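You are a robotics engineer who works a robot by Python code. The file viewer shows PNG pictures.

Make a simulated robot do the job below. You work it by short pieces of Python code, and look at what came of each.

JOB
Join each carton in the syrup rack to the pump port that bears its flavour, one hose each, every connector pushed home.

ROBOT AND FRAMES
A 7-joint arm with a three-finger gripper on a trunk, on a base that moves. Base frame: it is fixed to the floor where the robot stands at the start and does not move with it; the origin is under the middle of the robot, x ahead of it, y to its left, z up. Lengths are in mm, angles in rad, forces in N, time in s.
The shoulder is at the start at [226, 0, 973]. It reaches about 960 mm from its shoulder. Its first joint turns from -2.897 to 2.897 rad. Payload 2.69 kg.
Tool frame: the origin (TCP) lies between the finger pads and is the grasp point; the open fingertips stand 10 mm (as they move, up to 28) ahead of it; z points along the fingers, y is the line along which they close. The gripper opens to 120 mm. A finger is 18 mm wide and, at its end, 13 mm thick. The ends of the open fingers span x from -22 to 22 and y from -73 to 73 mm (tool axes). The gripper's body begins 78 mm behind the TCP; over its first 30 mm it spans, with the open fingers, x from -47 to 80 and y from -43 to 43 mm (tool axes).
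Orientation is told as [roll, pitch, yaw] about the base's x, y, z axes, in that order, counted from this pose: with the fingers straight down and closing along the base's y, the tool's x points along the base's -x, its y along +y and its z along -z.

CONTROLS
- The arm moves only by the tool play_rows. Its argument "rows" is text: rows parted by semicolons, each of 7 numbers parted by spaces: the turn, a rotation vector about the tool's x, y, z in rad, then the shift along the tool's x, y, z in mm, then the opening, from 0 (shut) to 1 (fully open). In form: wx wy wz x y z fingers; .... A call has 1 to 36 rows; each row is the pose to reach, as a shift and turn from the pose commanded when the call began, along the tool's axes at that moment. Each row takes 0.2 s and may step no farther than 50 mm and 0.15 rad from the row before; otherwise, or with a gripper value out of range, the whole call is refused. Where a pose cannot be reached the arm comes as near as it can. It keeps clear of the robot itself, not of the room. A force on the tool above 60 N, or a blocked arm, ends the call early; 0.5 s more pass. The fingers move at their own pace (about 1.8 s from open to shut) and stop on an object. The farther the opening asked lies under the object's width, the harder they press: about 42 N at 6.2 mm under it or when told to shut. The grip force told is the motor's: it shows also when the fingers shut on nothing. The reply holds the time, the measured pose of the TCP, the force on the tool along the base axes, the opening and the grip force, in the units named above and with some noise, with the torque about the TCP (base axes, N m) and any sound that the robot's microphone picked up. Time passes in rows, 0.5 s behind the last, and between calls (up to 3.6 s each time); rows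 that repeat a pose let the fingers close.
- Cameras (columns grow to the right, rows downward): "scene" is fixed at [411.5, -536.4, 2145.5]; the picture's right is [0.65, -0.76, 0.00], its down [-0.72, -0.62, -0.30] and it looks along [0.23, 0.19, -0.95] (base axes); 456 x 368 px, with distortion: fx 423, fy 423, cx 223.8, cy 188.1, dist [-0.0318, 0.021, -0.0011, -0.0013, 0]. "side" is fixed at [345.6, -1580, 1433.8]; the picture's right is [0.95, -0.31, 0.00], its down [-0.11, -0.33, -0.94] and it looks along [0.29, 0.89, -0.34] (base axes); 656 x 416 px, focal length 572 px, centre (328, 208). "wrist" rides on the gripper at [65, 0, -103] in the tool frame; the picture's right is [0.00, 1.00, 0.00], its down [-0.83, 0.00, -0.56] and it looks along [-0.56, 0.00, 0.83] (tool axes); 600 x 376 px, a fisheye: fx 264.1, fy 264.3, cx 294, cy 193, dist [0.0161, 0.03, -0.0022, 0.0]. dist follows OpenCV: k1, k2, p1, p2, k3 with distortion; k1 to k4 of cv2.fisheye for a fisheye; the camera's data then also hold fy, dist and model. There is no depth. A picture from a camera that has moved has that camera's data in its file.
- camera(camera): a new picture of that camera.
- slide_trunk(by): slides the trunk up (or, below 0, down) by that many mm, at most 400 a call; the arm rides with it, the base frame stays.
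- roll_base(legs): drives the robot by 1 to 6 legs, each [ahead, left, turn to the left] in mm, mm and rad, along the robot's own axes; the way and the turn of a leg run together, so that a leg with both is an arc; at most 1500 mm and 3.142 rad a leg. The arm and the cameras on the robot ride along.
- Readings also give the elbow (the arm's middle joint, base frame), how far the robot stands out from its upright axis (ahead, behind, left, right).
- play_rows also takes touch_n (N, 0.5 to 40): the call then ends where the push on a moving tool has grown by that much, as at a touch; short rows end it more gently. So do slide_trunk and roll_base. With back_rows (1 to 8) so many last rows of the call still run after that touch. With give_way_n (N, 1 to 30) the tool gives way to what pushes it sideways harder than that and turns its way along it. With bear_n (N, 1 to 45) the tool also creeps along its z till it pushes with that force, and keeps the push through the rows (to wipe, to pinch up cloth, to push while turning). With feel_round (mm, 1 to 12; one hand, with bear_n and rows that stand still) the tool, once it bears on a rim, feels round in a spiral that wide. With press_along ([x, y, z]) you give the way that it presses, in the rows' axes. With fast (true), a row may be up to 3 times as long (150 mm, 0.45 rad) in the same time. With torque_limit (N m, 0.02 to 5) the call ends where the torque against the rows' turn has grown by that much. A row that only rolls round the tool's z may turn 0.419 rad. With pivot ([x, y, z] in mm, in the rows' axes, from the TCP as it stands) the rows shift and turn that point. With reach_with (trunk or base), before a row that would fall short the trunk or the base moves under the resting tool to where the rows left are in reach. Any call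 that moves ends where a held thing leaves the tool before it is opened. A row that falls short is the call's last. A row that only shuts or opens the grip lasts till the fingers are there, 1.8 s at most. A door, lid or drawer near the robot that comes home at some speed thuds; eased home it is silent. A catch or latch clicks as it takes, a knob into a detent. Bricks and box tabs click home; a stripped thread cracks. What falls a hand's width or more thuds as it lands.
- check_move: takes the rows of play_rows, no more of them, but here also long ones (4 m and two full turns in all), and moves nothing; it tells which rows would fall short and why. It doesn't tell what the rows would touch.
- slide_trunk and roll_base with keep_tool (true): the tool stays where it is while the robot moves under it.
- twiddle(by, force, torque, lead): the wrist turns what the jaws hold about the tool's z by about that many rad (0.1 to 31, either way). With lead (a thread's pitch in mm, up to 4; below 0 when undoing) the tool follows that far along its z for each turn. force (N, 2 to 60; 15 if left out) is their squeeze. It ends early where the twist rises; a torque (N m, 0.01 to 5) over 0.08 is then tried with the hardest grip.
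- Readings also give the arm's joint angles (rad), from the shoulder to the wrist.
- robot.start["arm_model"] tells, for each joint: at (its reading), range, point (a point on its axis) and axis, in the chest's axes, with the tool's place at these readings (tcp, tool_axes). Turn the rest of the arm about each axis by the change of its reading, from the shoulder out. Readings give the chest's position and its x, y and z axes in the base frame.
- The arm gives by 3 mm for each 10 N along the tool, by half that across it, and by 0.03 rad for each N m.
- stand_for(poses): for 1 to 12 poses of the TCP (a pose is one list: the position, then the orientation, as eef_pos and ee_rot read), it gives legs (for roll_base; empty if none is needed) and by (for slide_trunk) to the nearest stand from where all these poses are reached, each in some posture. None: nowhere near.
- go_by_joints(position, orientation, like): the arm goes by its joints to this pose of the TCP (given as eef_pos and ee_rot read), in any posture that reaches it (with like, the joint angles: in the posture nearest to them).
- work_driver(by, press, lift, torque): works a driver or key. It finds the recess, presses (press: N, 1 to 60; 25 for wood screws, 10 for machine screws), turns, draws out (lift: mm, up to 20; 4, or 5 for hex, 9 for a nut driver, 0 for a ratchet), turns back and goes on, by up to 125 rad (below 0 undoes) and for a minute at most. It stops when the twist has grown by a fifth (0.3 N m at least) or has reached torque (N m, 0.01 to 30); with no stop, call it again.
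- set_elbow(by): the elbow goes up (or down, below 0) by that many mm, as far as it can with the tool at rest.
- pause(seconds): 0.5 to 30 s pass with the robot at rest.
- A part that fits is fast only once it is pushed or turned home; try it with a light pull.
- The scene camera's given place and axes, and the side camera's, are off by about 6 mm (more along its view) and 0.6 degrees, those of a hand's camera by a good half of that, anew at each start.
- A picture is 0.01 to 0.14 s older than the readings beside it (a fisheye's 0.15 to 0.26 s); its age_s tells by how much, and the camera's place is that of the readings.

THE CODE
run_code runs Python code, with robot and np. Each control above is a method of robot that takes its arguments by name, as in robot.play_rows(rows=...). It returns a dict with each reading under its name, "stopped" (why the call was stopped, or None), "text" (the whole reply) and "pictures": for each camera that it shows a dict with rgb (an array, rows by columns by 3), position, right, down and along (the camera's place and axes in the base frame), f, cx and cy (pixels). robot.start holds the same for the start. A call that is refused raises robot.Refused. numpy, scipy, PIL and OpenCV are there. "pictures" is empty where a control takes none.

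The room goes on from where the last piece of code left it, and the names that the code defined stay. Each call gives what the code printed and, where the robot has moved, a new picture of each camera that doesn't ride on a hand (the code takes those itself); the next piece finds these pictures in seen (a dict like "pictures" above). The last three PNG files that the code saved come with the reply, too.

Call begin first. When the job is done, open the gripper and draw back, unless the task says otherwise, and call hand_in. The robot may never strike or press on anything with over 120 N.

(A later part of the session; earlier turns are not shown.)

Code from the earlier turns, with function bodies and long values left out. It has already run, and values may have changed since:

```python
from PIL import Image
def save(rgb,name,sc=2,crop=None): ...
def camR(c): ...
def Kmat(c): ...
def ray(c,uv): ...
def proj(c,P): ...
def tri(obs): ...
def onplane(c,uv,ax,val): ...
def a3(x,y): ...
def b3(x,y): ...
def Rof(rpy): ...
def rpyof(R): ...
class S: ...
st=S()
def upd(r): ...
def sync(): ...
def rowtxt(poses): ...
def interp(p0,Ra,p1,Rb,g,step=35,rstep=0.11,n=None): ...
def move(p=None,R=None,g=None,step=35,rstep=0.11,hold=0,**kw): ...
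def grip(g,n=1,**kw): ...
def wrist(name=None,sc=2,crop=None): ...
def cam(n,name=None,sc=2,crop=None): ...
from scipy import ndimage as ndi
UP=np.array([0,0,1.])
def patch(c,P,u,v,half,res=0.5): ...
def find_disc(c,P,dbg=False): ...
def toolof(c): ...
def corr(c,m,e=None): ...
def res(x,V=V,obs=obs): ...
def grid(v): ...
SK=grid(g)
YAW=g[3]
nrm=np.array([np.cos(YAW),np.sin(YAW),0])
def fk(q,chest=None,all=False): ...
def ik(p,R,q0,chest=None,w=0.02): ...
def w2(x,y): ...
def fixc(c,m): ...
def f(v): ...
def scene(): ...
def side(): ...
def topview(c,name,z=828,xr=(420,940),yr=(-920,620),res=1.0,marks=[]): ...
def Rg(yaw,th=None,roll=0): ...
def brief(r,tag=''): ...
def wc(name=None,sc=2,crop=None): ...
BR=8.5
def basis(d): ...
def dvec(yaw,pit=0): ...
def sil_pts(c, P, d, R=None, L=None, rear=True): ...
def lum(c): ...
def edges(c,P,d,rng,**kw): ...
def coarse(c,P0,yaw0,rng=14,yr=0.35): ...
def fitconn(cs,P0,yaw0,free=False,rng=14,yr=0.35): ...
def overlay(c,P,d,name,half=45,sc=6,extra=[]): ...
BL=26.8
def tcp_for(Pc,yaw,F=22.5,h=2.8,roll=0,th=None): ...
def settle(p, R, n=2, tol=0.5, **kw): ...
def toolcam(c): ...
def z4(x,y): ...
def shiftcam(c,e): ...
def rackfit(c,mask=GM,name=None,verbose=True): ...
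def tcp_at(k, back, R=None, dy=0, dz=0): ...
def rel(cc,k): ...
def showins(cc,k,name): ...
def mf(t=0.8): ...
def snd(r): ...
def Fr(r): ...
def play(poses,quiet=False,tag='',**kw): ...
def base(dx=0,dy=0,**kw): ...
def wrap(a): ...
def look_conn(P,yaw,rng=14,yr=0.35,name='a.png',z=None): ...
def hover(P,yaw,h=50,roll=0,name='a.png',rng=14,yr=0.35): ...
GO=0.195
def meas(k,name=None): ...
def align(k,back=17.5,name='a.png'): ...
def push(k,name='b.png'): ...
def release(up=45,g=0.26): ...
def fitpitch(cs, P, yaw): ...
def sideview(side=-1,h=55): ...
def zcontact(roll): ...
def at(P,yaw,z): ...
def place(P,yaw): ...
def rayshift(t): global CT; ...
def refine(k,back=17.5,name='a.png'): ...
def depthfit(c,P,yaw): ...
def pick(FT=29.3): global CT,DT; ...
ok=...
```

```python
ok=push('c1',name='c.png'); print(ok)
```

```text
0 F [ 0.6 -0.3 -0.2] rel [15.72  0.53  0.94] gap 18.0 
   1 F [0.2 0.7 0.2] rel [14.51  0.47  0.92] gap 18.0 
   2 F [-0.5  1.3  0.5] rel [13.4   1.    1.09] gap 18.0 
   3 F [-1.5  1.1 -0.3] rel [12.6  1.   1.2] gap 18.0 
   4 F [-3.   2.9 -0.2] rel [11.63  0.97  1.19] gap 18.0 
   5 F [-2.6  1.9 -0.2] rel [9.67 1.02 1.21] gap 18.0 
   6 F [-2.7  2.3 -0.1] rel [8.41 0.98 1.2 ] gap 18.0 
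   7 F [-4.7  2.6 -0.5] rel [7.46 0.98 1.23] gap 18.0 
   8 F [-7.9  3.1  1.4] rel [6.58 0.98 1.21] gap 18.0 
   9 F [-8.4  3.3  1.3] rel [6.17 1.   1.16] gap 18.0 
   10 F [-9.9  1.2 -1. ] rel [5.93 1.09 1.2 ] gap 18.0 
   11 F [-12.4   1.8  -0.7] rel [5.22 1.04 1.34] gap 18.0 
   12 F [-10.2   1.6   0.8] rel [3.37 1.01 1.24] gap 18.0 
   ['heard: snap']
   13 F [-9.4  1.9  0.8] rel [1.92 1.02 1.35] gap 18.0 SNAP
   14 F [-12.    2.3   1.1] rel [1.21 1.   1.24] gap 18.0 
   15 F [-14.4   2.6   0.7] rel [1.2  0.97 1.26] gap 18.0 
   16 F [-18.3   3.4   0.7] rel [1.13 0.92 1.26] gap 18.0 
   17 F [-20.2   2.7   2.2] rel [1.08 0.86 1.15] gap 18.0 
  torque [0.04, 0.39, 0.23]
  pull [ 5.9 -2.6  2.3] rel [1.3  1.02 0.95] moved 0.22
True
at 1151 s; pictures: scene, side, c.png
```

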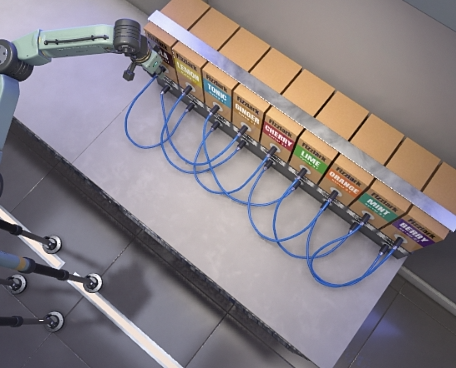

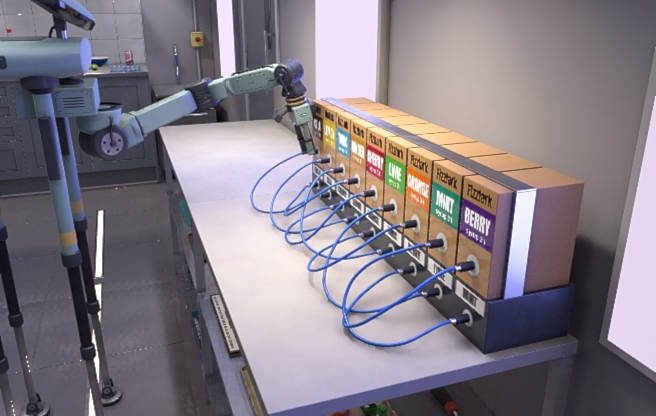

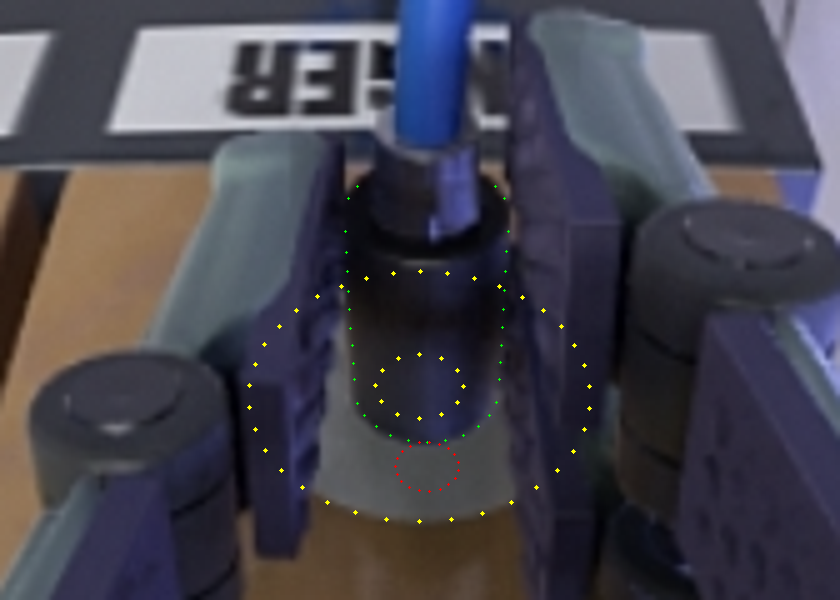

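```python
release()
SV={}
def gapfit(cc,k):
    P=SK[k]-nrm*BL/2; g=0.
    v=cc['position']-P; vp=v-(v@nrm)*nrm; D=np.linalg.norm(vp); e1=vp/D; e2=np.cross(nrm,e1)
    A=np.linspace(-0.9,0.9,13); N=np.cos(A)[:,None]*e1+np.sin(A)[:,None]*e2
    gs=np.arange(-4,5,0.05); Q=SK[k]+BR*N[:,None]-gs[None,:,None]*nrm
    uv=proj(cc,Q.reshape(-1,3)).reshape(len(A),len(gs),2); I=ndi.map_coordinates(cc['rgb'].min(2).astype(float),[uv[...,1],uv[...,0]],order=3)
    G=-ndi.gaussian_filter1d(I,10,axis=1,order=1); return np.median(gs[G.argmax(1)])
res_={k:[] for k in SK}; tiles={}
for i in range(1,10):
    if i in (3,6): r=base(0,-380 if i==3 else -330,keep_tool=True)
    r=move(SK['c%d'%i]-nrm*75+UP*75,Rg(YAW),0.15,hold=3,quiet=True)
    cc=rackfit(wc(),verbose=False); SV[i]=cc
    for j in (i-1,i+1):
        for t in 'cp':
            k='%s%d'%(t,j)
            if k in SK:
                res_[k].append(round(float(gapfit(cc,k)),1)); u=proj(cc,SK[k]-nrm*8).astype(int)
                tiles[k]=np.array(Image.fromarray(cc['rgb']).crop((u[0]-24,u[1]-28,u[0]+24,u[1]+24)).resize((168,182),Image.BICUBIC).rotate(180))
print(res_)
Image.fromarray(np.vstack([np.hstack([tiles['%s%d'%(t,j)] for j in range(1,10)]) for t in 'cp'])).save('a.png')
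```

```text
p [772.3, 119.9, 1053.9] rpy [0.001, -0.251, 0.028] F [0.0, 0.3, 0.4] gap 31.4 gf 0.0 elbz 1164 q7 -1.031 
base [-1.3, -139.9, 0.008] [792.0, 6.9, 1049.1] []
base [-0.1, -471.1, 0.006] [801.0, -319.1, 1049.3] []
{'c1': [0.3], 'p1': [0.2], 'c2': [-0.3, -0.1], 'p2': [0.0, 0.1], 'c3': [-0.2, 0.0], 'p3': [-0.1, 0.1], 'c4': [-0.3, 0.0], 'p4': [-0.0, 0.3], 'c5': [-0.2, -0.1], 'p5': [0.1, 0.2], 'c6': [0.1, 0.1], 'p6': [0.2, 0.2], 'c7': [-0.2, -0.3], 'p7': [-0.0, -0.1], 'c8': [-0.1, -0.3], 'p8': [-0.0, -0.2], 'c9': [-0.3], 'p9': [0.1]}
at 1183 s; pictures: scene, side, a.png
```

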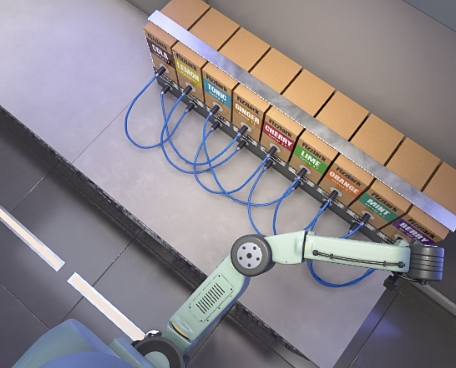

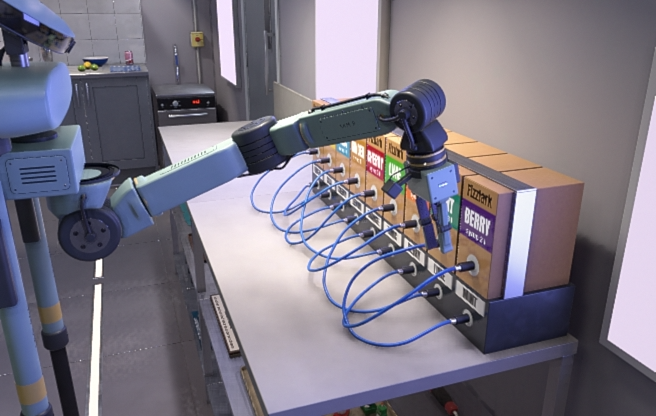

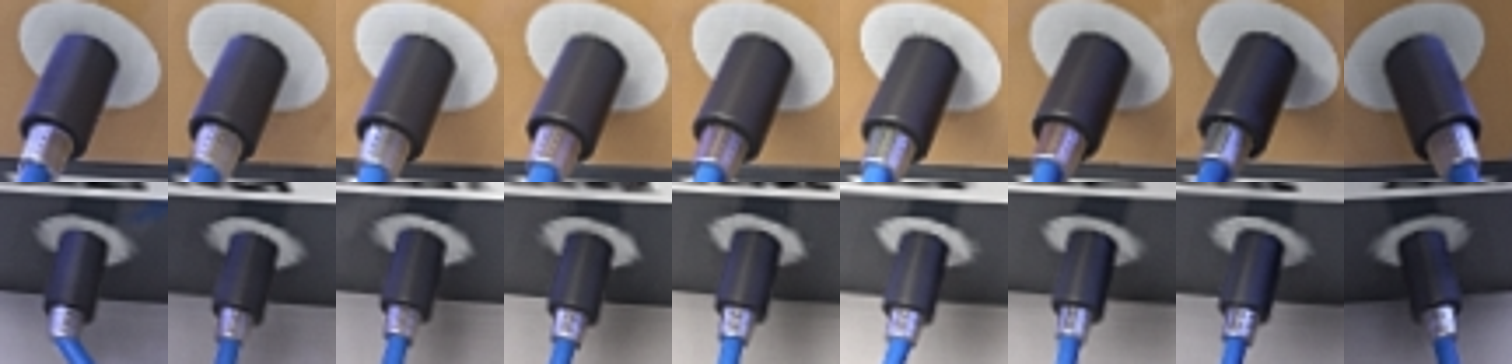

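```python
r=move([650,-760,1090],Rg(YAW),0.5)
r=move([420,-820,1080],Rg(-0.3,0.05),1.0,hold=3)
r=upd(robot.pause(seconds=5)); brief(r)
topview(scene(),'a.png',z=870,xr=(560,1010),yr=(-860,260),res=0.75)
save(side()['rgb'],'b.png',4.5,(235,90,530,370))
```

```text
p [651.2, -759.6, 1088.9] rpy [0.001, -0.254, 0.031] F [0.6, -0.3, 0.3] gap 59.7 gf 0.0 elbz 1196 q7 -1.473 
 p [419.5, -820.1, 1080.0] rpy [0.001, -0.047, -0.3] F [-0.4, 0.4, 0.1] gap 120.1 gf 0.1 elbz 1209 q7 -1.724 ['mean force: [-0.66, -0.37, 0.05]']
 p [419.6, -820.1, 1080.0] rpy [0.001, -0.047, -0.3] F [-0.3, 0.5, 0.0] gap 120.1 gf 0.0 elbz 1209 q7 -1.724 ['mean force: [0.04, 0.03, 0.05]']
at 1192 s; pictures: scene, side, a.png, b.png
```

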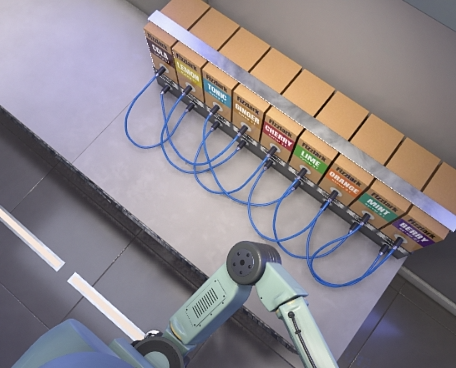

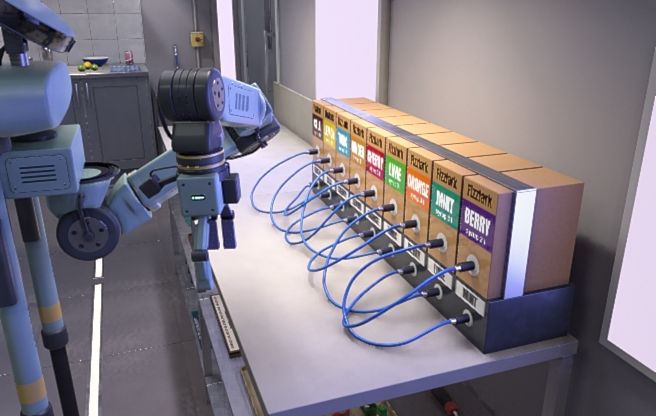

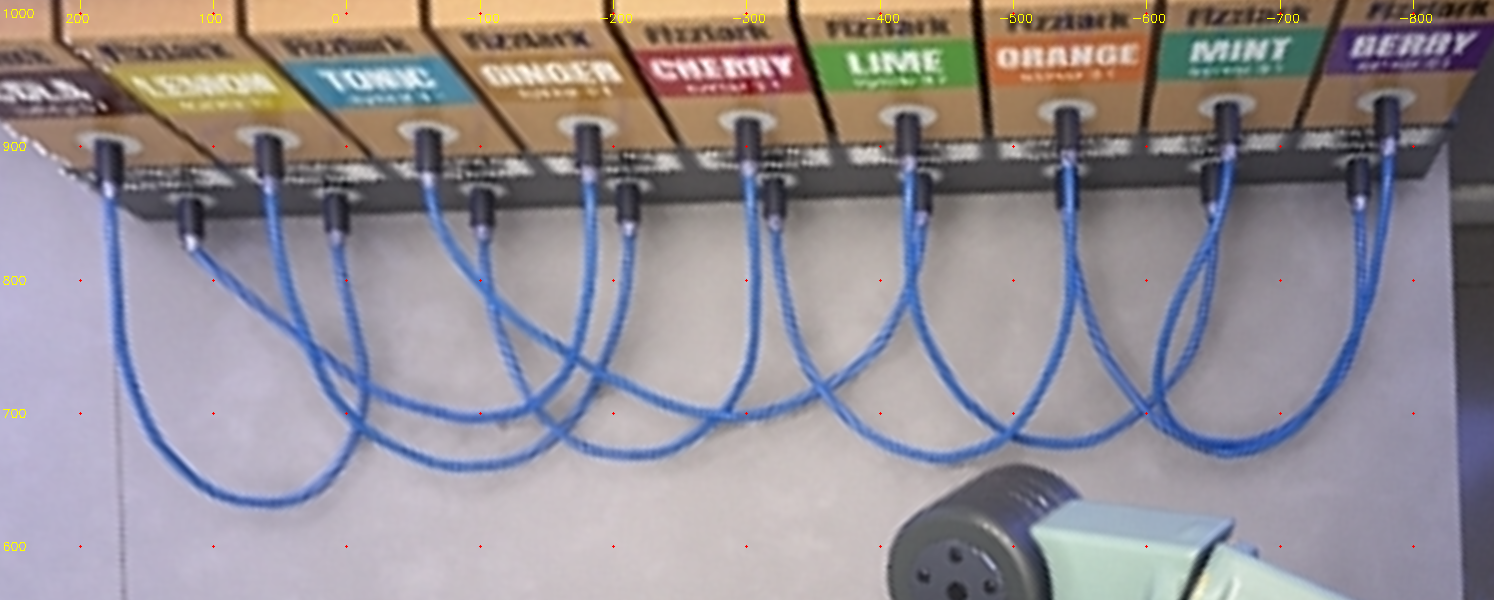

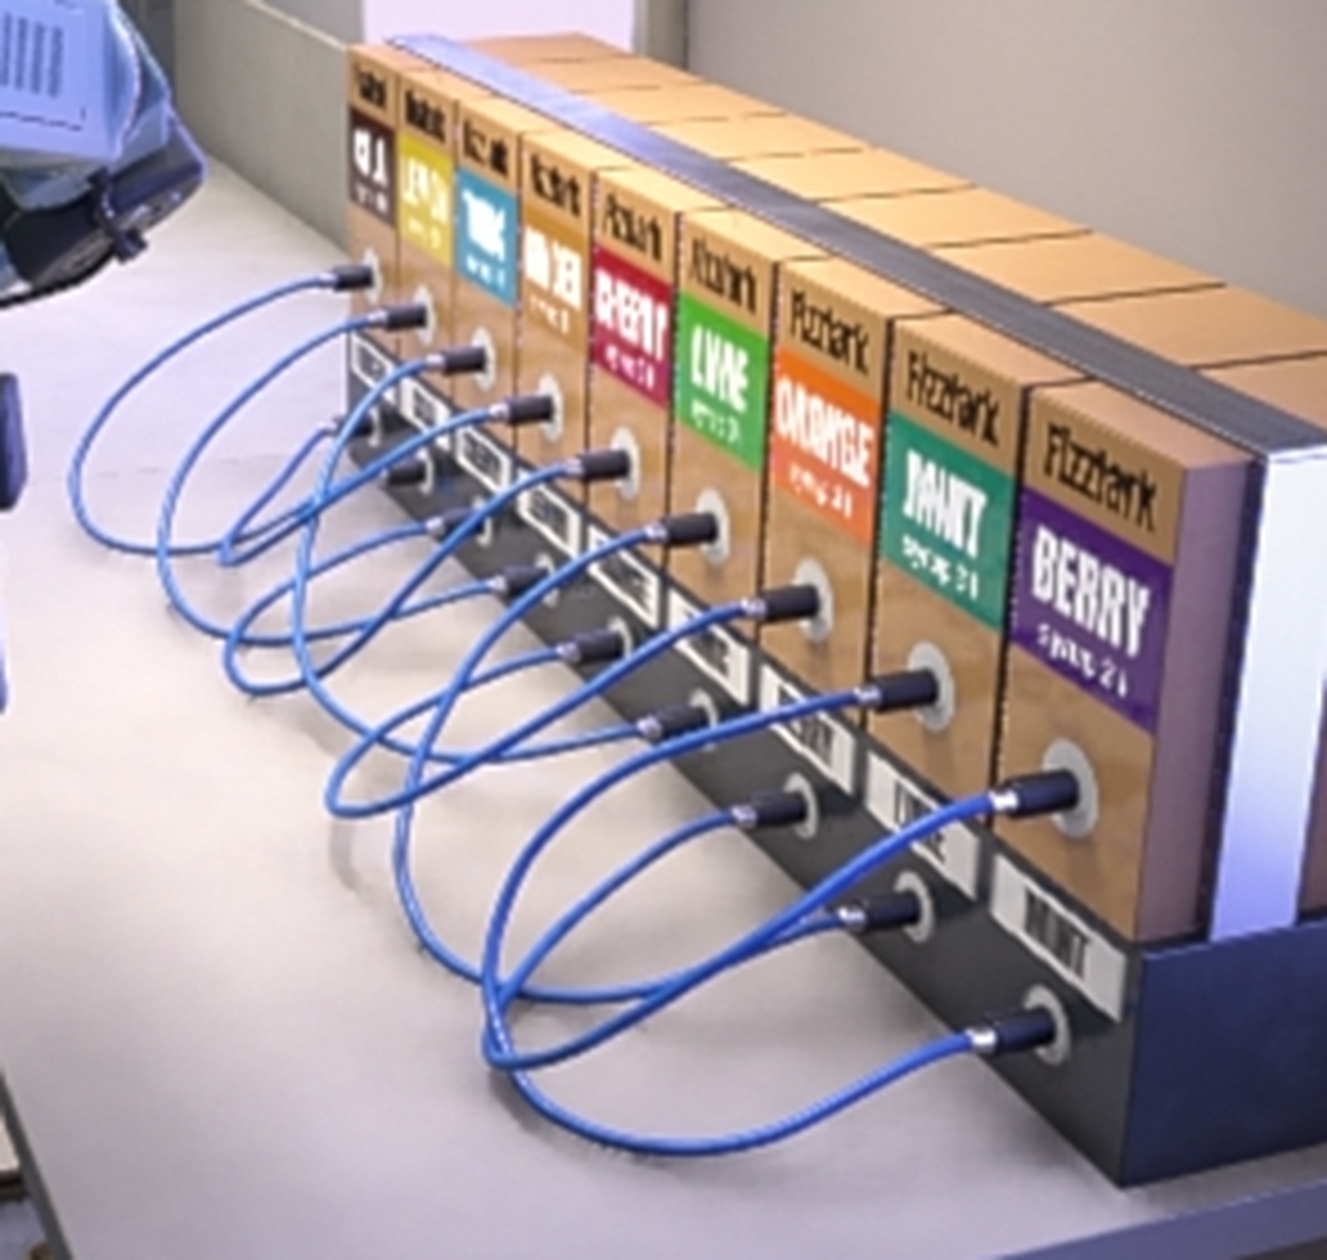

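Request:
hand_in()

```text
Handed in.
```

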